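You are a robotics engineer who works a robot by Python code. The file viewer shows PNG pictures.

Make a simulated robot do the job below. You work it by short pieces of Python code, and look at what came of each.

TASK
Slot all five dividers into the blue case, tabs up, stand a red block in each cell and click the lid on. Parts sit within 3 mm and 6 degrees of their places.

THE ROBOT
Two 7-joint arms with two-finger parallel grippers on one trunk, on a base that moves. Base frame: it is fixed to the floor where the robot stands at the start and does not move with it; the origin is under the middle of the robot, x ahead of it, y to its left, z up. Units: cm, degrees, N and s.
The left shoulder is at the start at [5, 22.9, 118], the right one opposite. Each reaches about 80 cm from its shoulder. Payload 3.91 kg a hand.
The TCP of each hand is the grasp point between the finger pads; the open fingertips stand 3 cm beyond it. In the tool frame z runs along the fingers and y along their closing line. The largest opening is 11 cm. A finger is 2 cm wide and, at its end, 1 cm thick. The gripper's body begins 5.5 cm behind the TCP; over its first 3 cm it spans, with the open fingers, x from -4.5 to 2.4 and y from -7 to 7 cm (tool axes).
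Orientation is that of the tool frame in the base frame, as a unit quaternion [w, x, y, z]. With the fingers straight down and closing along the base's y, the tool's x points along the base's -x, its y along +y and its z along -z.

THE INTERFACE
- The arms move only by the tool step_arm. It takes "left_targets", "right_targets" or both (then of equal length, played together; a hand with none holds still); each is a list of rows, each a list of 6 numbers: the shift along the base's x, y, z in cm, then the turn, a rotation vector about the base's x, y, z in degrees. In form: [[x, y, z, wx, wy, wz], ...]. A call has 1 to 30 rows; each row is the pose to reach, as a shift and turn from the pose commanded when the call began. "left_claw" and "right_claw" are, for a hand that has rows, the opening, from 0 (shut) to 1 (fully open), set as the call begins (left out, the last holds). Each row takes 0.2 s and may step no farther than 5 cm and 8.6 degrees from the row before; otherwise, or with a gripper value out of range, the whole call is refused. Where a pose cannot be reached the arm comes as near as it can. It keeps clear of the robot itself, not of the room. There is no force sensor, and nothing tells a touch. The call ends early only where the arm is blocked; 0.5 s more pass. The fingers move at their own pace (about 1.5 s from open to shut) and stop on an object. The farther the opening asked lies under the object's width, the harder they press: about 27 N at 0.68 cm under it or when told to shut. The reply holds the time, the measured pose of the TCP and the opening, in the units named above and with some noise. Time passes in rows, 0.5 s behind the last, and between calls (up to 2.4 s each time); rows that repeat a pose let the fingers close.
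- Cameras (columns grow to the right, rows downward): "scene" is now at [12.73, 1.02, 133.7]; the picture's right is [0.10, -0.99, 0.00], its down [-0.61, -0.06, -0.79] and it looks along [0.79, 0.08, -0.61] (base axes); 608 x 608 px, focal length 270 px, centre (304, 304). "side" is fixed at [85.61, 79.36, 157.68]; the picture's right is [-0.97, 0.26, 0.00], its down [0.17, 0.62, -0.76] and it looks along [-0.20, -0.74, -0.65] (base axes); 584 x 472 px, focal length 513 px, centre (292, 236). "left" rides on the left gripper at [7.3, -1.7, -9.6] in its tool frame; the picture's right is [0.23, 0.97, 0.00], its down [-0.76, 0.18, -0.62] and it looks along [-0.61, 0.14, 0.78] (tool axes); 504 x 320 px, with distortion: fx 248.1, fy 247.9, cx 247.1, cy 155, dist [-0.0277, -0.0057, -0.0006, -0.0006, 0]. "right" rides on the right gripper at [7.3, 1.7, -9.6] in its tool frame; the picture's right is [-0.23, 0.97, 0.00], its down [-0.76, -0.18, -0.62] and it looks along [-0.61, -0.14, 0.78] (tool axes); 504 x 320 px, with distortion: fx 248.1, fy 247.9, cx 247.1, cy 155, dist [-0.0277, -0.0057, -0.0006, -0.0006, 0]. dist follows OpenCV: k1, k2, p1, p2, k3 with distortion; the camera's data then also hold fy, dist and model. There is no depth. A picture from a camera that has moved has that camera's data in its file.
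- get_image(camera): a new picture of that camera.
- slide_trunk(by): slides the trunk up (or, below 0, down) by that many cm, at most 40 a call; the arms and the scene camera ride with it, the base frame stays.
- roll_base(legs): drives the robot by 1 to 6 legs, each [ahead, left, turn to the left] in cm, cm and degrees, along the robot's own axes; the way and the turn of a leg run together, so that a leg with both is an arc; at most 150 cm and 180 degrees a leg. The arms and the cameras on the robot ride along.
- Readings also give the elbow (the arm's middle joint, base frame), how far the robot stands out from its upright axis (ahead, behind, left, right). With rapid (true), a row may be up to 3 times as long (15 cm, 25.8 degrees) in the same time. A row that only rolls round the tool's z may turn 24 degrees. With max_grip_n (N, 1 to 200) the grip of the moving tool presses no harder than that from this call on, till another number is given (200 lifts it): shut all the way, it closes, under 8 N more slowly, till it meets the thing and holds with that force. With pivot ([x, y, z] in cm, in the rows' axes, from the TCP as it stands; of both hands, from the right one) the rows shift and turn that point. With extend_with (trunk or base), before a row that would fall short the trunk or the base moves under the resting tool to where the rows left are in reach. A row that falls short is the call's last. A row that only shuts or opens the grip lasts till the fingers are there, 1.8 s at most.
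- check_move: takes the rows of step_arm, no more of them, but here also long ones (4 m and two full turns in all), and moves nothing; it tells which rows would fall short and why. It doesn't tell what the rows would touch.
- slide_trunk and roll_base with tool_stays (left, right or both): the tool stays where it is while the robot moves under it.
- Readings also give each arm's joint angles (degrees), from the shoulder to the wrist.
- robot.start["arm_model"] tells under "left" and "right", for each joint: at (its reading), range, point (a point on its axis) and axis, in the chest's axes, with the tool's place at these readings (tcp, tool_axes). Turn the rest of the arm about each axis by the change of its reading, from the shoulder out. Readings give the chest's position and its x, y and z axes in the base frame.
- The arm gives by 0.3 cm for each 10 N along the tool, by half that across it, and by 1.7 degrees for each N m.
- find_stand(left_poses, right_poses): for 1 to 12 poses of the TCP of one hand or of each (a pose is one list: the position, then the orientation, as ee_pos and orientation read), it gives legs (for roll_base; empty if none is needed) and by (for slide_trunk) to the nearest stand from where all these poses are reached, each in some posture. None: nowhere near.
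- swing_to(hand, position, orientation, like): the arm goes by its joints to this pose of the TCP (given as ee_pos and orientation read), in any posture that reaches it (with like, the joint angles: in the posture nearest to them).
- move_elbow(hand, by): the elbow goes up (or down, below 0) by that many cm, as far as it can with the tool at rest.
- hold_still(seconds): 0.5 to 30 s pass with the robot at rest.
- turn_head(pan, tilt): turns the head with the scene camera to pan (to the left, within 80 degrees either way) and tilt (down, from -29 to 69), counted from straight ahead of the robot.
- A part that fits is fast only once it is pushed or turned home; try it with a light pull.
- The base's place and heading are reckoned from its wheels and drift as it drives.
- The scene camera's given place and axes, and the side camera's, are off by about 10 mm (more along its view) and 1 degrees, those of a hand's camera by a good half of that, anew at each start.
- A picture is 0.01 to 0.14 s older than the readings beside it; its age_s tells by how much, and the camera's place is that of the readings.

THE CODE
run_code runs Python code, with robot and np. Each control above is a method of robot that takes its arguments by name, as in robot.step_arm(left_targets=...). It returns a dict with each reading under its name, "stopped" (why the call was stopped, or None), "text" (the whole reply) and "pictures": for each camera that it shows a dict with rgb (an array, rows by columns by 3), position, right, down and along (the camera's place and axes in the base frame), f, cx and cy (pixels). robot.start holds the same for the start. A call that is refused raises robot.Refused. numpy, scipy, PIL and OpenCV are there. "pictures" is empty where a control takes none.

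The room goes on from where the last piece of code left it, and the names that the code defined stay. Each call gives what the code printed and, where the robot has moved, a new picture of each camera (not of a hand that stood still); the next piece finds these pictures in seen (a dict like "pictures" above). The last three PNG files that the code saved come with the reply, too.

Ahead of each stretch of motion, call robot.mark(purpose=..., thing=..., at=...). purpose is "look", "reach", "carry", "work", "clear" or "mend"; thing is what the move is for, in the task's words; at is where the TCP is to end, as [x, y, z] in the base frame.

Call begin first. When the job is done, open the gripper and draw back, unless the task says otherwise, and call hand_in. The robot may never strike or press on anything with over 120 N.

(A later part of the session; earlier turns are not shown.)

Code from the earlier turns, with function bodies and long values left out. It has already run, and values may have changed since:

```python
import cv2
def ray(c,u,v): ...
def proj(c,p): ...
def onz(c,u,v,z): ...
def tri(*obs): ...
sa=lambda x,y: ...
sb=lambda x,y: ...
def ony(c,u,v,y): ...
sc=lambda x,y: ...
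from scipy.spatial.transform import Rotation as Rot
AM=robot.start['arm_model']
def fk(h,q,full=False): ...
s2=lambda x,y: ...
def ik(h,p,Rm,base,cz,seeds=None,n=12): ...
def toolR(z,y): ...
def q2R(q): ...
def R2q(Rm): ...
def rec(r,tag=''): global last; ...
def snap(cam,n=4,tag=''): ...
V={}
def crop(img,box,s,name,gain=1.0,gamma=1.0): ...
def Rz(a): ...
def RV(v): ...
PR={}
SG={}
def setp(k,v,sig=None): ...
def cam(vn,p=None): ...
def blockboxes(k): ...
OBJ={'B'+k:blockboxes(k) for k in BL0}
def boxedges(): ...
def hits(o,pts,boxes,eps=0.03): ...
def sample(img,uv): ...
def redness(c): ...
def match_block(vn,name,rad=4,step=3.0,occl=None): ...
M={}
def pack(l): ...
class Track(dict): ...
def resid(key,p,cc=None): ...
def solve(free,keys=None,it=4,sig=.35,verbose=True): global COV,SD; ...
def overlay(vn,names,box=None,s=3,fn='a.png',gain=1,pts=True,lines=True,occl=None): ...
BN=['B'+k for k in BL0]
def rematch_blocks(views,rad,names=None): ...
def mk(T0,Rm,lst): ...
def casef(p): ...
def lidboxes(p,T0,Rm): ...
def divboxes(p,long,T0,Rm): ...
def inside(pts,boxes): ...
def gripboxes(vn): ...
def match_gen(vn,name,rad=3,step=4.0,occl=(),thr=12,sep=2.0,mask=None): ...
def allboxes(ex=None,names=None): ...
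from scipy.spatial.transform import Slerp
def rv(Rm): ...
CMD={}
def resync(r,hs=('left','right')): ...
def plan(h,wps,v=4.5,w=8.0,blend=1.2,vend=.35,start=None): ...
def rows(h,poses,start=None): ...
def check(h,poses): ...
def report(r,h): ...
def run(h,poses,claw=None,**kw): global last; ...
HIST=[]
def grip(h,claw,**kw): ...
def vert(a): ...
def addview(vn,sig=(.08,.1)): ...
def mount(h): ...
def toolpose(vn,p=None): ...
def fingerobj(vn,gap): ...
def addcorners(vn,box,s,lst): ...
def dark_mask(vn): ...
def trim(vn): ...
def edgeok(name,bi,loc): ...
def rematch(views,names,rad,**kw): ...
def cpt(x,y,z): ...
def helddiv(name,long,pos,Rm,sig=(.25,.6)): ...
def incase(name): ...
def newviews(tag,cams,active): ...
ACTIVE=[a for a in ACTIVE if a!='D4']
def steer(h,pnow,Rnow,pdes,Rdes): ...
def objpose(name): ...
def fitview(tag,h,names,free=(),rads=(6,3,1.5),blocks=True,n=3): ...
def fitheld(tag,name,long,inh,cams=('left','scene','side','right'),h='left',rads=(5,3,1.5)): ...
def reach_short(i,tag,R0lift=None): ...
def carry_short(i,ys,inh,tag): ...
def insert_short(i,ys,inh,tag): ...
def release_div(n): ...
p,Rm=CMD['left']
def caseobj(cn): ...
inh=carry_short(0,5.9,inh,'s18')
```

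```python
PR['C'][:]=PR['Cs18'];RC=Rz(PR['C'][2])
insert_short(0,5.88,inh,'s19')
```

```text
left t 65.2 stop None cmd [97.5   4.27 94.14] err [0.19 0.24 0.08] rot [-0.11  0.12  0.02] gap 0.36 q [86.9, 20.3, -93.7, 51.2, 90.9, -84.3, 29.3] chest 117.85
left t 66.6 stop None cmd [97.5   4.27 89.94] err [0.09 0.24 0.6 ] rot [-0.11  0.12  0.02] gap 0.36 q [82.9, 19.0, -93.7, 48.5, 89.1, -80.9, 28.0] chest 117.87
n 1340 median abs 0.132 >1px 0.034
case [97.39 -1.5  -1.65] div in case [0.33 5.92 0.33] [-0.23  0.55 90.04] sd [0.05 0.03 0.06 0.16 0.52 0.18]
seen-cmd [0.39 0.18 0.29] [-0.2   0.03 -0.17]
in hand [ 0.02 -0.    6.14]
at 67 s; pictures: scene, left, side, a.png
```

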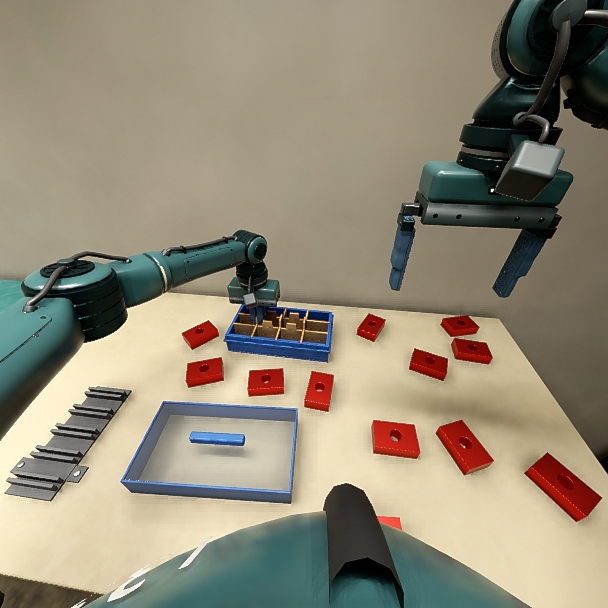

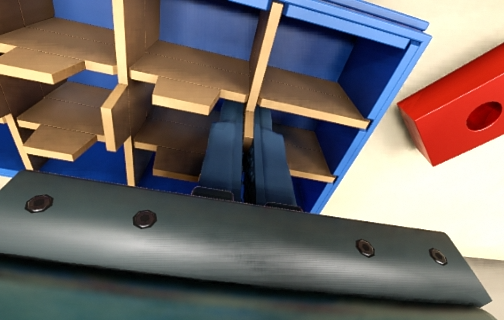

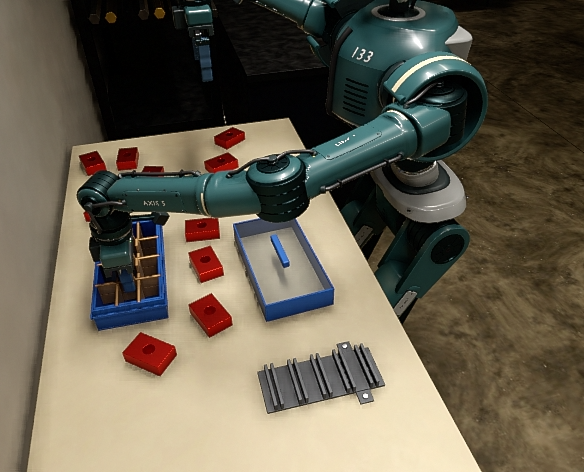

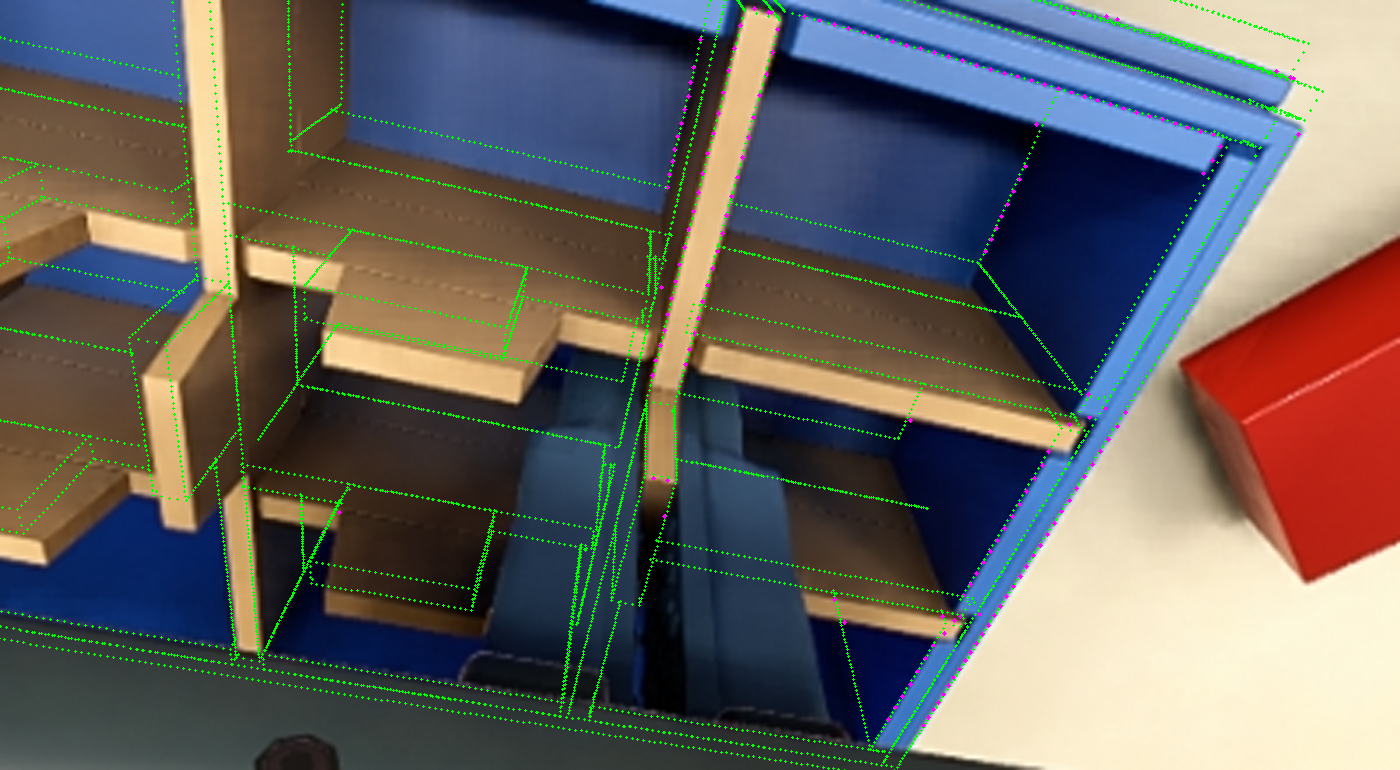

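```python
PR['C'][:]=[97.42,-1.5,-1.75]
BD=np.array([7.5,5.0,2.46]);ZT=PR['zt'][0]
def grasp_in_block(al,camlow,d=1.6,clear=.38):
    """block frame: x=u (to its future top), z=n (up at the pick), origin at the centre"""
    a=np.radians(al);z=np.array([-np.sin(a),0,-np.cos(a)]);xl=np.array([np.cos(a),0,-np.sin(a)])
    x=xl if camlow else -xl
    tip=np.array([BD[0]/2-(d-np.cos(a)),0,-BD[2]/2+clear+np.sin(a)])
    return tip-3*z,np.stack([x,np.cross(z,x),z],1)
def pickpose(k,end,al,camlow,**kw):
    x,y,a=PR['B'+k];Rb=Rz(a+(0 if end>0 else 180));t,Rm=grasp_in_block(al,camlow,**kw)
    return np.array([x,y,ZT+BD[2]/2])+Rb@t,Rb@Rm
RUP=np.stack([[0,0,1.],[0,1.,0],[-1.,0,0]],1)   # u up, n towards the robot
def placepose(cx,cy,lift,al,camlow,**kw):
    Rb=Rz(PR['C'][2])@RUP;t,Rm=grasp_in_block(al,camlow,**kw)
    return cpt(cx,cy,.32+BD[0]/2+lift)+Rb@t,Rb@Rm
def boxpts(a,b,n=1.0):
    g=[np.linspace(a[i],b[i],max(2,int((b[i]-a[i])/n)+1)) for i in range(3)];X=np.stack(np.meshgrid(*g,indexing='ij'),-1).reshape(-1,3)
    return X[((X==a)|(X==b)).any(1)]
def handpts(h,gap):
    t,Rm=mount(h);g=gap/2
    body=np.r_[boxpts(np.array([-4.5,-7,-8.5]),np.array([2.4,7,-5.5])),boxpts(np.array([-4.6,-6,-14.]),np.array([4.3,6,-8.5])),boxpts(np.array([-5,-5,-24.]),np.array([5,5,-14.]),2)]
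    camp=t+boxpts(np.array([-1.8,-1.8,-3.4]),np.array([1.8,1.8,.2]),.9)@Rm.T
    fin=np.r_[boxpts(np.array([-1,g,.4]),np.array([1,g+1,3]),.5),boxpts(np.array([-1.1,g,-5.5]),np.array([1.1,g+1.7,.4]),.5)];fin=np.r_[fin,fin*[1,-1,1]]
    return dict(body=body,cam=camp,fin=fin)
def sdist(pts,boxes):
    best=1e9
    for c,Rm,h in boxes:
        q=abs((pts-c)@Rm)-h;d=np.linalg.norm(np.maximum(q,0),axis=1)+np.minimum(q.max(1),0);best=min(best,d.min())
    return best
def obstacles(left):
    o=[b for k in left for b in OBJ['B'+k](PR)]
    o+=mk(cpt(0,0,0),Rz(PR['C'][2]),[((-6.8,-12.75,0),(6.8,12.75,4)),((-6.4,-12.35,0),(6.4,12.35,5.3)),((-2.2,-6.1,0),(2.2,6.1,7.1))])
    o+=mk(np.r_[PR['L'][:2],ZT],Rz(PR['L'][2]),[((-6.8,-12.7,0),(6.8,12.7,4.6)),((-.7,-4.5,0),(.7,4.5,5.9))])
    o+=mk(np.array([0,0,ZT]),np.eye(3),[((57.5,27,0),(78.5,36,2.1)),((113,-200,-50),(150,200,150))])
    return o
def clearance(h,pose,obs,gap=6.4):
    p,Rm=pose;return {k:round(min(sdist(p+v@Rm.T,obs),(p+v@Rm.T)[:,2].min()-ZT if k!='fin' else 9),1) for k,v in handpts(h,gap).items()}
SH={'left':np.array([41.3,9.15,117.9]),'right':np.array([41.5,-36.65,117.9])}
for k in 'ABCDEFGHIJKL':
    h='left' if k in'ABCD' else 'right'
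    for end in(1,-1):
        s=''
        for al,cl in[(35,1),(40,1),(40,0)]:
            p,Rm=pickpose(k,end,al,cl);w=p-19*Rm[:,2];c=clearance(h,(p,Rm),obstacles([x for x in'ABCDEFGHIJKL' if x!=k]))
            s+=' | %d%s b%.1f c%.1f f%.1f'%(al,'L' if cl else 'U',c['body'],c['cam'],c['fin'])
        print(k,end,'psi %4.0f'%np.degrees(np.arctan2(Rm[1,2],Rm[0,2])),'wrist',w.round(0),'dL %.1f dR %.1f'%tuple(np.linalg.norm(w-SH[x]) for x in SH),s)
```

```text
A 1 psi  -40 wrist [ 82.  31. 102.] dL 48.8 dR 80.1  | 35L b5.2 c3.8 f3.3 | 40L b5.0 c2.6 f3.3 | 40U b4.6 c14.8 f3.3
A -1 psi  140 wrist [108.   8. 102.] dL 68.7 dR 82.0  | 35L b-2.5 c0.3 f0.2 | 40L b-3.6 c0.0 f-0.1 | 40U b-3.6 c9.7 f-0.1
B 1 psi  -69 wrist [ 78.  29. 102.] dL 44.5 dR 76.9  | 35L b3.4 c2.9 f2.9 | 40L b3.4 c1.8 f2.9 | 40U b3.4 c13.1 f2.9
B -1 psi  111 wrist [ 90.  -3. 102.] dL 52.6 dR 61.4  | 35L b1.2 c-0.0 f0.3 | 40L b0.7 c-1.0 f0.2 | 40U b-0.7 c11.2 f0.2
C 1 psi  -79 wrist [ 79.  16. 102.] dL 41.9 dR 66.8  | 35L b1.9 c1.8 f1.8 | 40L b1.4 c1.0 f1.8 | 40U b0.0 c11.1 f1.8
C -1 psi  101 wrist [ 86. -17. 102.] dL 54.5 dR 51.1  | 35L b1.2 c2.5 f1.8 | 40L b0.7 c2.2 f1.7 | 40U b-0.7 c11.3 f1.7
D 1 psi   -6 wrist [ 65. -10. 102.] dL 34.7 dR 38.7  | 35L b1.9 c1.8 f0.0 | 40L b1.4 c1.5 f-0.2 | 40U b0.0 c10.3 f-0.2
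D -1 psi  174 wrist [ 99. -14. 102.] dL 64.1 dR 63.7  | 35L b0.8 c-0.1 f0.9 | 40L b0.2 c-1.2 f0.4 | 40U b-0.7 c10.0 f0.4
E 1 psi  -27 wrist [ 88. -17. 102.] dL 55.9 dR 53.0  | 35L b1.3 c0.5 f3.0 | 40L b0.7 c0.4 f2.7 | 40U b-0.6 c12.6 f2.7
E -1 psi  153 wrist [118. -32. 102.] dL 89.1 dR 78.7  | 35L b-12.6 c-7.9 f-0.2 | 40L b-13.9 c-8.2 f-0.6 | 40U b-13.9 c1.4 f-0.6
F 1 psi -110 wrist [ 98. -21. 102.] dL 65.8 dR 60.6  | 35L b5.0 c3.0 f6.1 | 40L b4.3 c1.9 f5.6 | 40U b2.3 c14.6 f5.6
F -1 psi   70 wrist [ 86. -53. 102.] dL 78.2 dR 50.2  | 35L b4.1 c5.0 f0.9 | 40L b3.6 c3.9 f0.8 | 40U b2.2 c12.7 f0.8
G 1 psi  -74 wrist [102. -32. 102.] dL 74.9 dR 62.5  | 35L b1.0 c3.9 f0.1 | 40L b1.2 c2.6 f0.1 | 40U b1.6 c7.7 f0.1
G -1 psi  106 wrist [111. -65. 102.] dL 103.1 dR 77.0  | 35L b-4.6 c1.3 f-0.6 | 40L b-5.0 c1.1 f-0.8 | 40U b-5.0 c0.9 f-0.8
H 1 psi  -96 wrist [ 99. -31. 102.] dL 72.4 dR 60.2  | 35L b4.1 c4.1 f0.9 | 40L b3.6 c2.7 f0.8 | 40U b2.2 c12.6 f0.8
H -1 psi   84 wrist [ 95. -65. 102.] dL 93.3 dR 63.1  | 35L b6.5 c5.0 f3.1 | 40L b6.0 c3.9 f3.1 | 40U b4.6 c11.9 f3.1
I 1 psi  -91 wrist [ 73.  -9. 102.] dL 40.5 dR 45.1  | 35L b4.5 c0.7 f5.4 | 40L b3.9 c-0.3 f4.9 | 40U b2.2 c14.4 f4.9
I -1 psi   89 wrist [ 73. -43. 102.] dL 63.6 dR 36.2  | 35L b4.1 c3.0 f2.3 | 40L b3.6 c2.1 f2.0 | 40U b2.2 c12.5 f2.0
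J 1 psi -158 wrist [ 89. -32. 102.] dL 65.1 dR 50.6  | 35L b5.4 c3.0 f1.7 | 40L b4.7 c1.8 f1.7 | 40U b2.6 c12.8 f1.7
J -1 psi   22 wrist [ 58. -45. 102.] dL 58.5 dR 24.3  | 35L b4.3 c5.0 f2.6 | 40L b3.8 c3.9 f2.6 | 40U b2.8 c13.1 f2.6
K 1 psi -145 wrist [ 83. -42. 102.] dL 67.8 dR 44.8  | 35L b4.1 c4.5 f2.4 | 40L b3.6 c3.2 f2.3 | 40U b2.2 c12.9 f2.3
K -1 psi   35 wrist [ 55. -61. 102.] dL 73.6 dR 32.4  | 35L b6.5 c5.0 f9.0 | 40L b6.0 c3.9 f9.0 | 40U b4.6 c14.9 f9.0
L 1 psi  -87 wrist [ 58.  -4. 102.] dL 26.7 dR 39.5  | 35L b2.9 c0.9 f4.2 | 40L b2.3 c0.0 f3.6 | 40U b0.2 c12.5 f3.6
L -1 psi   93 wrist [ 60. -38. 102.] dL 53.6 dR 24.4  | 35L b6.2 c5.0 f7.0 | 40L b5.9 c3.9 f7.0 | 40U b4.6 c14.9 f7.0
at 67 s; pictures: none, as the robot has not moved
```

```python
def up(pose,dz): return (pose[0]+[0,0,dz],pose[1])
def chk(h,poses): return robot.check_move(**{h+'_targets':rows(h,poses)})['text']
def mid(a,b,t=.5,dz=0):
    return (a[0]*(1-t)+b[0]*t+[0,0,dz],Slerp([0,1],Rot.from_matrix([a[1],b[1]]))(t).as_matrix())
for k,end,al,cell in[('A',1,35,(3.9,8.85)),('B',1,35,(0,8.85)),('C',1,35,(3.9,-2.95)),('D',1,25,(-3.9,8.85))]:
    pk=pickpose(k,end,al,1);pl=placepose(*cell,0,al,1)
    print(k,np.linalg.norm(rv(pl[1]@pk[1].T)).round(0),chk('left',[up(CMD['left'],8),up(pk,8),pk,up(pk,10),mid(up(pk,10),up(pl,10)),up(pl,10),pl]))
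for k,end,al,cell in[('E',1,30,(3.9,-8.85)),('F',-1,35,(0,-8.85)),('H',1,35,(3.9,-2.95)),('G',1,35,(3.9,-2.95)),('I',-1,35,(0,-2.95)),('J',-1,35,(0,2.95)),('K',-1,35,(0,-8.85)),('L',-1,35,(-3.9,-8.85))]:
    pk=pickpose(k,end,al,1);pl=placepose(*cell,0,al,1)
    print(k,np.linalg.norm(rv(pl[1]@pk[1].T)).round(0),chk('right',[up(pk,8),pk,up(pk,10),mid(up(pk,10),up(pl,10)),up(pl,10),pl]))
pk=pickpose('G',1,35,1)
print(robot.find_stand(right_poses=[list(pk[0])+R2q(pk[1])])['text'])
```

```text
A 153.0 every row is in reach
B 134.0 every row is in reach
C 128.0 left hand would fall short: row 6, 7 (row 6: the arm would meet the robot's body; short by 0.2 cm and 6.0 degrees; another posture of the arm reaches the last pose; with extend_with the robot looks for a place from which the rows are in reach)
D 177.0 left hand would fall short: row 7 (row 7: the arm would meet the robot's body; short by 9.0 cm and 0.0 degrees; another posture of the arm reaches the last pose; with extend_with the robot looks for a place from which the rows are in reach)
E 162.0 right hand would fall short: row 5, 6 (row 5: joint 7 at its end (1 is at the shoulder); short by 3.2 cm and 132.0 degrees; another posture of the arm reaches the last pose; with extend_with the robot looks for a place from which the rows are in reach)
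F 131.0 right hand would fall short: row 1, 2, 3, 4, 5, 6 (row 1: joint 7 at its end (1 is at the shoulder); short by 12.7 cm and 31.0 degrees; another posture of the arm reaches the last pose; with extend_with the robot looks for a place from which the rows are in reach)
H 117.0 right hand would fall short: row 5, 6 (row 5: the arm is stretched; short by 12.5 cm and 197.0 degrees; another posture of the arm reaches the last pose; with extend_with the robot looks for a place from which the rows are in reach)
G 131.0 right hand would fall short: row 2, 3, 5, 6 (row 2: the arm is stretched; short by 8.0 cm and 0.0 degrees; another posture of the arm reaches the last pose; with extend_with the robot looks for a place from which the rows are in reach)
I 119.0 right hand would fall short: row 1, 2, 3, 4, 5, 6 (row 1: joint 7 at its end (1 is at the shoulder); short by 8.1 cm and 32.0 degrees; another posture of the arm reaches the last pose; with extend_with the robot looks for a place from which the rows are in reach)
J 163.0 right hand would fall short: row 1, 2, 3, 4, 5, 6 (row 1: joint 4 at its end (1 is at the shoulder); short by 8.3 cm and 12.0 degrees; another posture of the arm reaches the last pose; with extend_with the robot looks for a place from which the rows are in reach)
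K 154.0 right hand would fall short: row 1, 2, 3, 4, 5, 6 (row 1: joint 7 at its end (1 is at the shoulder); short by 8.9 cm and 11.0 degrees; another posture of the arm reaches the last pose; with extend_with the robot looks for a place from which the rows are in reach)
L 117.0 right hand would fall short: row 1, 2, 3, 4, 5, 6 (row 1: joint 4 at its end (1 is at the shoulder); short by 11.0 cm and 37.0 degrees; another posture of the arm reaches the last pose; with extend_with the robot looks for a place from which the rows are in reach)
legs: [[-7.5, -7.5, 0.0], [0.0, 0.0, 60.0]]
by: -30.0
at 67 s; pictures: scene, side
```

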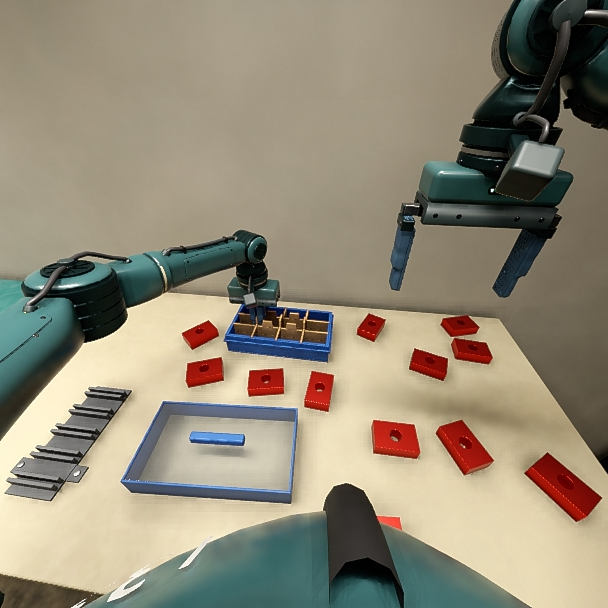

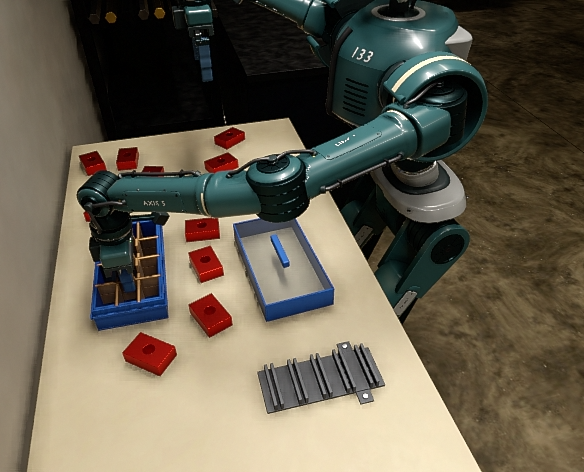

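```python
def fkJ(h,q):
    m=AM[h];R=np.eye(3);t=np.zeros(3);pts=[];ax=[]
    for i in range(7):
        a=np.array(m['axis'][i]);a=a/np.linalg.norm(a);p=np.array(m['point'][i]);pts.append(R@p+t);ax.append(R@a)
        Ri=cv2.Rodrigues(a*np.radians(q[i]-m['at'][i]))[0];t=R@(p-Ri@p)+t;R=R@Ri
    T=R@np.array(m['tcp'])+t;O=R@np.array(m['tool_axes']).T;pts=np.array(pts);ax=np.array(ax)
    return T,O,np.r_[np.cross(ax,T-pts).T/100,ax.T*.3],pts
CH=dict(p=np.array([36.3,-13.75,117.9]),a=.33)
def sim(h,q,poses,sub=3,ch=None,W=None):
    ch=ch or CH;q=np.array(q,float);Rb=Rz(ch['a']);rg=np.array(AM[h]['range']);out=[];W=np.ones(7) if W is None else W
    T,O,_,_=fkJ(h,q);prev=(T,O)
    for p,Rm in poses:
        nx=(Rb.T@(p-ch['p']),Rb.T@Rm);n=int(max(np.linalg.norm(nx[0]-prev[0])/2,np.linalg.norm(rv(nx[1]@prev[1].T))/4))+1;dr=rv(nx[1]@prev[1].T)
        for i in range(1,n+1):
            tp=prev[0]+(nx[0]-prev[0])*i/n;tR=RV(dr*i/n)@prev[1]
            for it in range(3):
                T,O,J,pts=fkJ(h,q);e=np.r_[(tp-T)/100,cv2.Rodrigues(tR@O.T)[0].ravel()*.3];Jw=J*W
                dq=np.degrees(W*(Jw.T@np.linalg.solve(Jw@Jw.T+1e-5*np.eye(6),e)));q=np.clip(q+dq*min(1,15/(abs(dq).max()+1e-9)),rg[:,0],rg[:,1])
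        T,O,J,pts=fkJ(h,q);out.append((q.copy(),np.linalg.norm(T-nx[0])+np.linalg.norm(rv(O@nx[1].T))/3,Rb@pts[3]+ch['p']));prev=nx
    return out
q=AM['left']['at']
for h,pose,r in HIST[:26]:
    o=sim('left',q,[pose])[-1];q=r['left_joint angles']
    print(o[0].round(0),np.round(q),np.round(r['left_elbow']))
```

```text
[ 94.  83. -95. 104.  90. -89. -70.] [ 91.  83. -91. 104.  90. -89. -70.] [ 47.  39. 118.]
[ 82.  80. -98. 100.  86. -75. -70.] [ 80.  80. -96. 100.  86. -76. -71.] [ 48.  40. 117.]
[ 80.  80. -96. 100.  86. -75. -70.] [ 80.  80. -96. 100.  86. -76. -70.] [ 48.  40. 117.]
[ 87.   7. -91.  37.  89. -87. -62.] [ 88.   7. -93.  36.  91. -87. -62.] [ 72.  11. 117.]
[ 86.   7. -93.  37.  91. -84. -62.] [ 86.   7. -93.  37.  90. -84. -62.] [ 72.  11. 116.]
[ 82.   5. -94.  32.  89. -80. -64.] [ 82.   4. -93.  31.  88. -81. -64.] [ 72.  10. 114.]
[ 82.   4. -93.  31.  88. -81. -64.] [ 82.   4. -93.  32.  88. -81. -64.] [ 72.  10. 113.]
[ 81.  87. -98. 108.  84. -74. -69.] [ 80.  87. -97. 108.  84. -74. -70.] [ 44.  40. 117.]
[ 80.  88. -97. 108.  84. -74. -69.] [ 80.  88. -96. 108.  84. -74. -70.] [ 45.  40. 118.]
[ 87.  17. -91.  58.  88. -87. -51.] [ 89.  17. -94.  58.  92. -85. -51.] [ 71.  16. 117.]
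[ 87.  17. -95.  58.  90. -83. -50.] [ 87.  17. -95.  58.  90. -83. -50.] [ 71.  16. 116.]
[ 83.  16. -96.  55.  89. -79. -51.] [ 83.  16. -95.  56.  88. -80. -52.] [ 71.  16. 114.]
[ 83.  16. -95.  55.  88. -80. -51.] [ 83.  16. -95.  56.  88. -80. -51.] [ 71.  16. 114.]
[  84.   95. -100.  116.   83.  -75.  -69.] [  84.   96. -101.  116.   83.  -75.  -70.] [ 40.  40. 118.]
[  84.   95. -101.  116.   83.  -75.  -69.] [  84.   95. -101.  116.   83.  -75.  -70.] [ 40.  40. 117.]
[ 88.   3. -93.  41.  91. -87.  36.] [ 89.   3. -94.  41.  92. -86.  36.] [ 72.   9. 117.]
[ 87.   3. -94.  40.  91. -84.  36.] [ 87.   3. -94.  40.  91. -85.  35.] [ 72.   9. 116.]
[ 83.   1. -95.  37.  90. -81.  34.] [ 83.   1. -94.  36.  89. -82.  34.] [ 72.   8. 114.]
[ 82.   1. -94.  37.  89. -81.  34.] [ 82.   1. -94.  36.  89. -81.  34.] [ 72.   8. 114.]
[  84.  102. -103.  122.   81.  -74.  -70.] [  85.  103. -103.  122.   81.  -74.  -71.] [ 36.  40. 118.]
[  85.  103. -103.  122.   81.  -74.  -70.] [  85.  103. -103.  122.   81.  -74.  -71.] [ 36.  40. 118.]
[ 89.  13. -94.  49.  92. -86.  35.] [ 88.  13. -93.  48.  91. -87.  34.] [ 72.  14. 117.]
[ 87.  13. -94.  49.  90. -85.  35.] [ 88.  13. -96.  49.  92. -84.  34.] [ 72.  14. 116.]
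[ 84.  11. -97.  46.  91. -80.  34.] [ 84.  12. -96.  46.  90. -81.  33.] [ 72.  13. 114.]
[ 83.  12. -96.  46.  90. -80.  34.] [ 84.  12. -96.  46.  90. -81.  33.] [ 72.  13. 114.]
[  85.  110. -104.  128.   79.  -74.  -72.] [  88.  111. -108.  128.   78.  -74.  -72.] [ 32.  39. 118.]
at 67 s; pictures: none, as the robot has not moved
```

```python
def yp(yaw,pitch): return Rz(yaw)@RV([0,-pitch,0])@q2R([0,0,1,0])   # pitch>0: fingers lean forward, away from the camera
def yp_of(Rm):
    yaw=np.degrees(np.arctan2(-Rm[0,1],Rm[1,1]));z=Rz(-yaw)@Rm[:,2];return yaw,np.degrees(np.arctan2(z[0],-z[2]))
def turnpath(a,b,dirn,n=8,lead=0.,arc=0.):
    y0,p0=yp_of(a[1]);y1,p1=yp_of(b[1]);d=(y1-y0)%360
    if dirn<0: d-=360
    if dirn==0: d=(y1-y0+180)%360-180
    out=[]
    for t in np.linspace(0,1,n+1)[1:]:
        s=t+lead*t*(1-t);pp=p0+(p1-p0)*(t-lead*t*(1-t))
        out.append((a[0]*(1-t)+b[0]*t+[0,0,arc*4*t*(1-t)],yp(y0+d*s,pp)))
    out[-1]=(b[0],b[1]);return out
print(yp_of(pickpose('A',1,35,1)[1]),yp_of(placepose(0,0,0,35,1)[1]))
for lead in(0,.8):
  q=last['left_joint angles'];cur=CMD['left'];print('lead',lead)
  for k,end,al,cell in[('A',1,35,(3.9,8.85)),('B',1,35,(0,8.85)),('C',1,35,(3.9,-2.95)),('D',1,25,(-3.9,8.85))]:
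    pk=pickpose(k,end,al,1);pl=placepose(*cell,0,al,1)
    s1=[up(cur,8)]+turnpath(up(cur,8),up(pk,8),0 if k=='A' else 1,lead=-lead)+[pk];s2=[up(pk,10)]+turnpath(up(pk,10),up(pl,10),-1,lead=lead)+[pl]
    o1=sim('left',q,s1);o2=sim('left',o1[-1][0],s2);q=o2[-1][0];cur=pl
    print(k,'pick',o1[-1][0].round(0),o1[-1][2].round(0),'place',q.round(0),o2[-1][2].round(0),'err',round(max(o[1] for o in o1+o2),2),'minz',min(o[2][2] for o in o1+o2).round(0))
```

```text
(np.float64(-40.493833541292645), np.float64(35.0)) (np.float64(178.25), np.float64(-55.0))
lead 0
A pick [ 68.  64. -87.  81. 103. -41. -35.] [ 55.  36. 112.] place [  84.   42. -108.   92.   22.  -46.  -93.] [ 65.  29. 115.] err 0.0 minz 112.0
B pick [ 70.  72. -93.  95. 114. -47. -61.] [ 52.  38. 114.] place [  83.   46. -108.  102.   18.  -51.  -90.] [ 64.  30. 115.] err 0.0 minz 114.0
C pick [ 66.  57. -87. 102.  98. -48. -44.] [ 58.  34. 111.] place [  86.   24. -111.   88.   25.  -56.  -84.] [ 70.  20. 115.] err 0.0 minz 111.0
D pick [ 63.  22. -88. 112.  39. -89.  83.] [ 67.  19. 104.] place [  84.   49. -117.  112.   -3.  -58.  -72.] [ 62.  32. 115.] err 0.0 minz 104.0
lead 0.8
A pick [ 70.  64. -90.  81. 104. -40. -35.] [ 56.  36. 113.] place [  79.   43. -100.   92.   22.  -47.  -98.] [ 65.  29. 113.] err 0.0 minz 113.0
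B pick [ 72.  71. -96.  95. 115. -46. -62.] [ 52.  38. 114.] place [  78.   47. -101.  102.   18.  -52.  -94.] [ 63.  31. 113.] err 0.0 minz 113.0
C pick [ 72.  57. -95. 102. 101. -45. -45.] [ 59.  34. 112.] place [  84.   24. -109.   88.   24.  -57.  -86.] [ 70.  20. 114.] err 0.0 minz 112.0
D pick [ 73.  21. -99. 112.  44. -82.  90.] [ 69.  19. 109.] place [  77.   51. -109.  112.   -4.  -58.  -77.] [ 61.  32. 113.] err 0.0 minz 109.0
at 67 s; pictures: none, as the robot has not moved
```

```python
for lead in(0,.8):
  for k,end,al,cell in[('A',1,35,(3.9,8.85)),('B',1,35,(0,8.85)),('C',1,35,(3.9,-2.95)),('C',1,35,(-3.9,8.85)),('D',1,25,(-3.9,8.85)),('D',1,25,(-3.9,-2.95))]:
    cur=CMD['left'];pk=pickpose(k,end,al,1);pl=placepose(*cell,0,al,1)
    s1=[up(cur,8)]+turnpath(up(cur,8),up(pk,8),0,lead=-lead)+[pk];s2=[up(pk,10)]+turnpath(up(pk,10),up(pl,10),-1,n=16,lead=lead)+[pl]
    print(lead,k,cell,chk('left',s1+s2)[:230])
```

```text
0 A (3.9, 8.85) every row is in reach
0 B (0, 8.85) every row is in reach
0 C (3.9, -2.95) left hand would fall short: row 27, 28 (row 27: the arm would meet the robot's body; short by 0.1 cm and 7.0 degrees; another posture of the arm reaches the last pose; with extend_with the robot looks for a place from which the ro
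0 C (-3.9, 8.85) left hand would fall short: row 28 (row 28: the arm would meet the robot's body; short by 3.4 cm and 0.0 degrees; another posture of the arm reaches the last pose; with extend_with the robot looks for a place from which the rows a
0 D (-3.9, 8.85) left hand would fall short: row 28 (row 28: the arm would meet the robot's body; short by 8.9 cm and 0.0 degrees; another posture of the arm reaches the last pose; with extend_with the robot looks for a place from which the rows a
0 D (-3.9, -2.95) left hand would fall short: row 27, 28 (row 27: the arm would meet the robot's body; short by 0.1 cm and 17.0 degrees; another posture of the arm reaches the last pose; with extend_with the robot looks for a place from which the r
0.8 A (3.9, 8.85) every row is in reach
0.8 B (0, 8.85) every row is in reach
0.8 C (3.9, -2.95) left hand would fall short: row 27, 28 (row 27: the arm would meet the robot's body; short by 0.1 cm and 7.0 degrees; another posture of the arm reaches the last pose; with extend_with the robot looks for a place from which the ro
0.8 C (-3.9, 8.85) left hand would fall short: row 28 (row 28: the arm would meet the robot's body; short by 3.6 cm and 0.0 degrees; another posture of the arm reaches the last pose; with extend_with the robot looks for a place from which the rows a
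0.8 D (-3.9, 8.85) left hand would fall short: row 28 (row 28: the arm would meet the robot's body; short by 9.0 cm and 0.0 degrees; another posture of the arm reaches the last pose; with extend_with the robot looks for a place from which the rows a
0.8 D (-3.9, -2.95) left hand would fall short: row 27, 28 (row 27: the arm would meet the robot's body; short by 0.1 cm and 17.0 degrees; another posture of the arm reaches the last pose; with extend_with the robot looks for a place from which the r
at 67 s; pictures: scene, side
```

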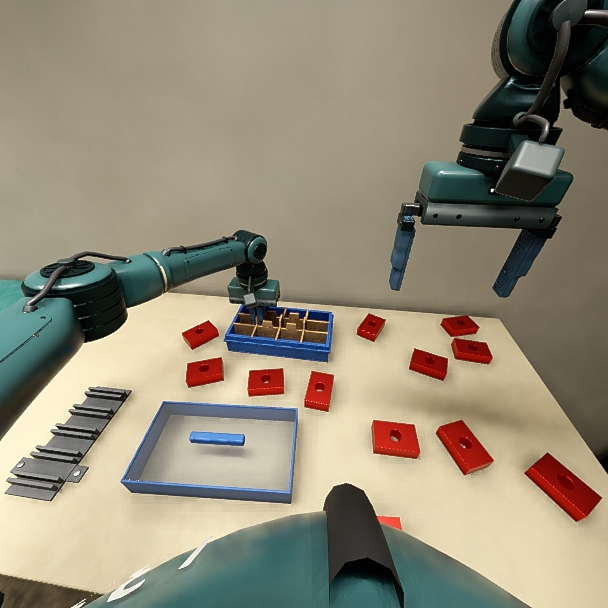

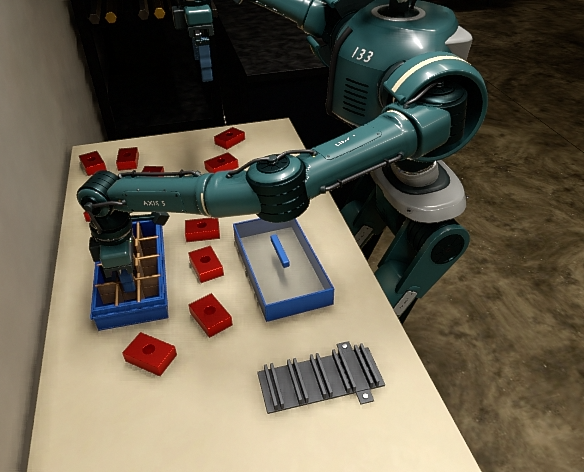

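```python
import re
def brief(t):
    if 'every row' in t: return 'ok'
    m=re.search(r'\(row (\d+): (.*?); short by ([\d.]+) cm and ([\d.]+)',t)
    return '%s:%s %s/%s'%(m[1],m[2].replace('the arm would meet the robot\'s ','').replace(' at its end (1 is at the shoulder)',''),m[3],m[4]) if m else t
cur=CMD['left']
for al in(35,45,55):
    for cx in(3.9,0,-3.9):
        s=''
        for cy in(8.85,2.95,-2.95,-8.85):
            pk=pickpose('B',1,al,1);pl=placepose(cx,cy,0,al,1)
            s1=[up(cur,8)]+turnpath(up(cur,8),up(pk,8),0,n=4)+[pk];s2=[up(pk,10)]+turnpath(up(pk,10),up(pl,10),-1,n=8)+[pl]
            o=sim('left',last['left_joint angles'],s1+s2)
            s+=' | %s %s'%(brief(chk('left',s1+s2)),o[-1][0][[3,4,5,6]].round(0))
        print(al,cx,s)
```

```text
35 3.9  | ok [ 92.  22. -47. -96.] | 16:body 2.3/0.0 [ 91.  22. -52. -90.] | 15:body 0.1/6.0 [ 88.  24. -56. -85.] | 15:body 0.2/15.0 [ 83.  28. -59. -82.]
35 0  | ok [102.  18. -51. -92.] | 16:body 8.3/0.0 [101.  19. -58. -86.] | 15:body 0.1/6.0 [ 98.  21. -62. -81.] | 15:body 0.2/14.0 [ 92.  25. -65. -77.]
35 -3.9  | 16:body 3.6/0.0 [111.  15. -56. -89.] | 15:body 0.0/6.0 [110.  16. -63. -83.] | 15:body 0.1/14.0 [107.  19. -68. -78.] | 15:body 0.3/21.0 [101.  23. -71. -73.]
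45 3.9  | ok [  88.   42.  -49. -111.] | ok [  87.   40.  -53. -105.] | 15:body 0.1/8.0 [ 84.  41. -56. -99.] | 15:body 0.2/17.0 [ 78.  43. -58. -95.]
45 0  | ok [  99.   37.  -53. -107.] | 16:body 2.5/0.0 [ 98.  36. -58. -99.] | 15:body 0.1/7.0 [ 94.  37. -61. -94.] | 15:body 0.2/16.0 [ 89.  40. -63. -89.]
45 -3.9  | ok [ 108.   33.  -57. -102.] | 16:body 7.3/0.0 [107.  33. -62. -95.] | 15:body 0.1/7.0 [104.  34. -66. -89.] | 15:body 0.2/15.0 [ 98.  37. -68. -84.]
55 3.9  | ok [  82.   58.  -54. -125.] | ok [  81.   57.  -57. -118.] | 15:body 0.1/9.0 [  77.   57.  -58. -113.] | 15:body 0.2/18.0 [  71.   58.  -59. -109.]
55 0  | ok [  93.   54.  -57. -119.] | ok [  92.   52.  -60. -112.] | 15:body 0.1/9.0 [  89.   53.  -62. -106.] | 15:body 0.2/19.0 [  83.   54.  -64. -102.]
55 -3.9  | ok [ 103.   50.  -61. -114.] | 16:body 1.8/0.0 [ 102.   49.  -64. -107.] | 15:body 0.1/8.0 [  99.   49.  -67. -100.] | 15:body 0.2/19.0 [ 93.  51. -68. -95.]
at 67 s; pictures: scene, side
```

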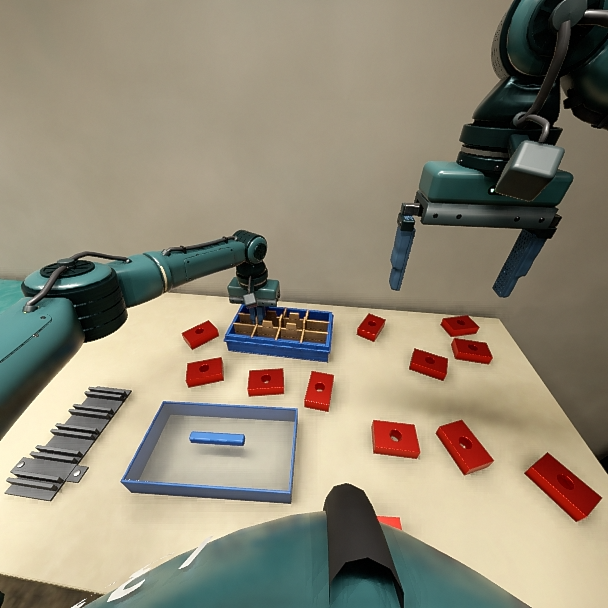

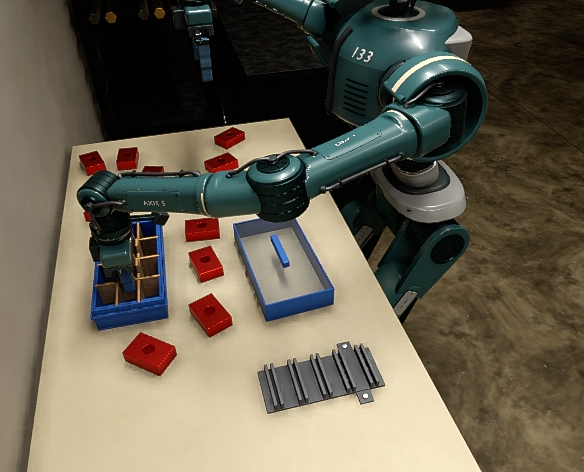

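```python
GAP={'left':.4,'right':11.}
def handboxes(pose,gap,own=False,m=.12):
    g=gap/2;L=[((-1-m,g-m,.4),(1+m,g+1+m,3+m)),((-1-m,-g-1-m,.4),(1+m,-g+m,3+m)),((-1.1-m,g-m,-5.5),(1.1+m,g+1.8+m,.5)),((-1.1-m,-g-1.8-m,-5.5),(1.1+m,-g+m,.5)),((-4.6,-7.2,-8.5),(2.55,7.2,-5.1))]
    if not own: L+=[((-4.8,-6.3,-14),(4.5,6.3,-8.5)),((-5.5,-5.5,-25),(5.5,5.5,-14)),((4,-4,-14.5),(11.5,4,-7.5))]
    return mk(pose[0],pose[1],L)
def snapall(tag,cams,n=3):
    vs=[]
    for k in cams:
        snap(k,n,tag);vn=tag+'_'+k;addview(vn);V[vn]['active']=list(ACTIVE);V[vn]['cmd']={h:(CMD[h],last[h+'_finger_gap']) for h in CMD};V[vn]['mask']=None;vs.append(vn)
        if CURSTAND: V[vn]['stand']=CURSTAND
    return vs
CURSTAND=None
def occluders(vn,ex):
    o=allboxes(ex,V[vn].get('active'))
    for h,(pose,gap) in V[vn].get('cmd',{}).items():
        own=V[vn]['cam']==h;o+=handboxes(toolpose(vn) if own else pose,gap,own)
    return o
def rematch(views,names,rad,**kw):
    for v in views:
        for b in names:
            m=[x for x in match_gen(v,b,rad,occl=occluders(v,b),**kw) if edgeok(b,x[0],x[1])]
            if len(m)>=3: M[v,b]=pack(m)
            else: M.pop((v,b),None)
def edgeok(name,bi,loc):
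    if name[0]=='D':
        if bi>=(5 if int(name[1])>2 else 4): return loc[2]>.999
    if name[0]=='C' and bi in TABS: return loc[2]>.999
    return True
DOFF=[(1.93,.05,True,0),(-1.93,.05,True,0),(0,-5.87,False,90),(0,.03,False,90),(0,5.92,False,90)]
def fullcase(cn):
    def f(p):
        bx=caseobj(cn)(p);x,y,a=p[cn];Rm=Rz(a);o=np.array([x,y,p['zt'][0]])
        for dx,dy,lg,an in DOFF: bx=bx+divboxes(p,lg,o+Rm@[dx,dy,.35],Rm@Rz(an))
        return bx
    return f
n0=len(casef(PR));TABS={n0+5,n0+6,n0+12,n0+13,n0+18,n0+23,n0+28};OBJ['C']=fullcase('C')
PR['bd'][:]=[7.49,4.99,2.46]
def dense(a,b,dirn,**kw): return turnpath(a,b,dirn,n=8,**kw)
def verify(h,ps):
    t=check(h,ps)
    if 'every row' not in t: raise RuntimeError(t)
def simrep(h,ps):
    o=sim(h,last[h+'_joint angles'],ps,ch=dict(p=np.array(last['chest position']),a=CH['a']));print('sim end',o[-1][0].round(0),'elbow',o[-1][2].round(0),'min elbow z',round(min(x[2][2] for x in o),1),'err',round(max(x[1] for x in o),2))
def pathclear(h,ps,obs,gap):
    hp=handpts(h,gap);X=np.concatenate(list(hp.values()))
    return np.array([min(sdist(p+X@Rm.T,obs),(p+X@Rm.T)[:,2].min()-ZT) for p,Rm in ps]).round(1)
def fitpick(h,k,tag):
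    vn,=snapall(tag,[h]);b='B'+k;others=[x for x in BN if x in ACTIVE and x!=b]
    rematch_blocks([vn],5,others)
    o0=PR[b].copy()
    for i,rad in enumerate((8,4,2)):
        rematch([vn],[b],rad,step=5,thr=10)
        SG['v_'+vn]=(np.array([.15]*3+[.12]*3),np.zeros(6))
        solve(['v_'+vn],[kk for kk in M if kk[0]==vn],sig=max(.4,.25*rad),it=2,verbose=i==2)
    o,Rt=trim(vn);(c,Rb,_),=OBJ[b](PR)
    return o,Rt,c,Rb
LEFTB=list('ABCDEFGHIJKL')
robot.mark(purpose='clear',thing='short divider',at=list((CMD['left'][0]+[0,0,7]).round(1)))
grip('left',.2)
ACTIVE=BN+['C','L']
pk=pickpose('A',1,35,1);cur=CMD['left']
ps=plan('left',[(*up(cur,4),2.5),up(cur,7)]+turnpath(up(cur,7),up(pk,7),0,n=4,arc=2)+[(*up(pk,3),2.5),(*pk,1.5)])
print(len(ps),pathclear('left',ps,obstacles(LEFTB[1:]),6.6));simrep('left',ps);verify('left',ps)
robot.mark(purpose='reach',thing='red block',at=list(pk[0].round(1)))
run('left',ps[:2]) if False else None
```

```text
left t 67.4 stop None cmd [97.5   4.27 89.94] err [0.19 0.2  0.07] rot [-0.11  0.24  0.02] gap 2.21 q [82.7, 18.9, -93.8, 48.3, 89.0, -80.7, 28.0] chest 117.93
15 [-2.1 -1.8  0.9  2.9  3.6  4.4  5.1  4.7  5.6  6.3  5.3  3.2  1.6  0.7  0.4]
sim end [ 68.  64. -87.  81. 103. -41. -35.] elbow [ 55.  36. 112.] min elbow z 112.2 err 0.0
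at 67 s; pictures: scene, left, side
```

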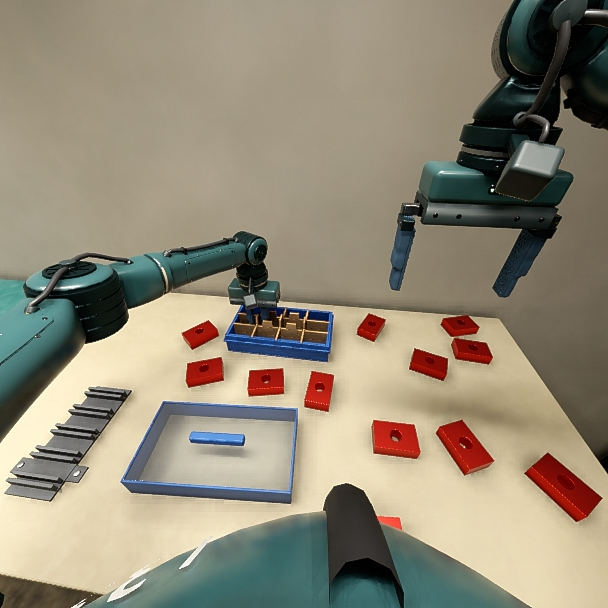

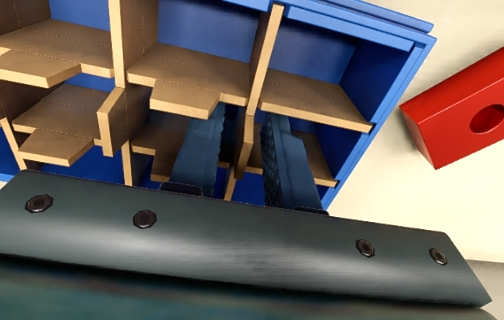

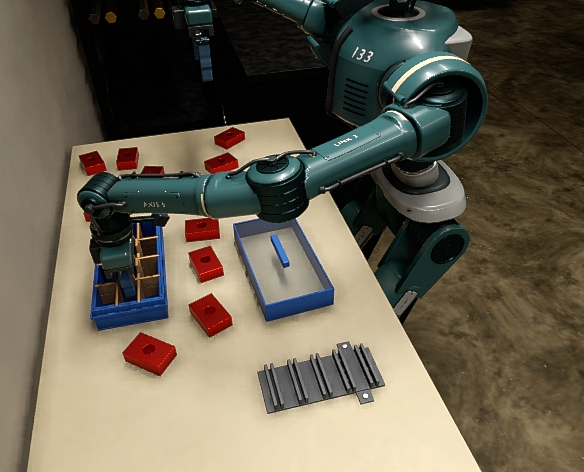

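```python
def fitcase(tag,cams,rads=(4,2,1.5),extra=(),free=(),vs=None):
    vs=vs or snapall(tag,cams);SG['C']=(np.array([.3,.3,.6]),PR['C'].copy())
    for k in [k for k in M if k[1]=='C']: M.pop(k)
    rematch_blocks([v for v in vs if 'side' not in v],3,[b for b in BN if b in ACTIVE])
    for rad in rads:
        for v in vs: rematch([v],['C']+list(extra),rad if V[v]['cam'] in('left','right') else min(rad,2),step=4)
        solve(['C']+list(free)+['v_'+v for v in vs if 'side' not in v],[k for k in M if k[0] in vs],sig=max(.3,.22*rad),it=2,verbose=rad==rads[-1])
    print('case',PR['C'],SD['C']);return vs
fitcase('s20',['left','scene','side','right'],(8,4,2,1.5));trim('s20_left')
overlay('s20_left',['C'],(0,0,504,220),3,'b.png')
run('left',ps,.6)
o,Rt,c,Rb=fitpick('left','A','s21')
print('block in tool',Rt.T@(c-o),'planned',pk[1].T@(c-pk[0]))
overlay('s21_left',['BA'],(0,0,504,220),3,'a.png')
```

```text
n 1760 median abs 0.156 >1px 0.026
case [97.41 -1.49 -1.87] [0.01 0.01 0.05]
seen-cmd [ 0.06  0.16 -0.07] [ 0.03  0.01 -0.13]
left t 70.8 stop None cmd [91.49 22.48 87.16] err [0.12 0.23 0.05] rot [-0.19  0.21  0.04] gap 6.59 q [69.0, 63.5, -88.0, 79.6, 104.4, -41.1, -35.7] chest 117.87
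n 86 median abs 0.138 >1px 0.035
seen-cmd [ 0.04  0.18 -0.02] [-0.1   0.17  0.09]
block in tool [-2.68 -0.16  4.51] planned [-2.59 -0.    4.48]
at 71 s; pictures: scene, left, side, b.png, a.png
```

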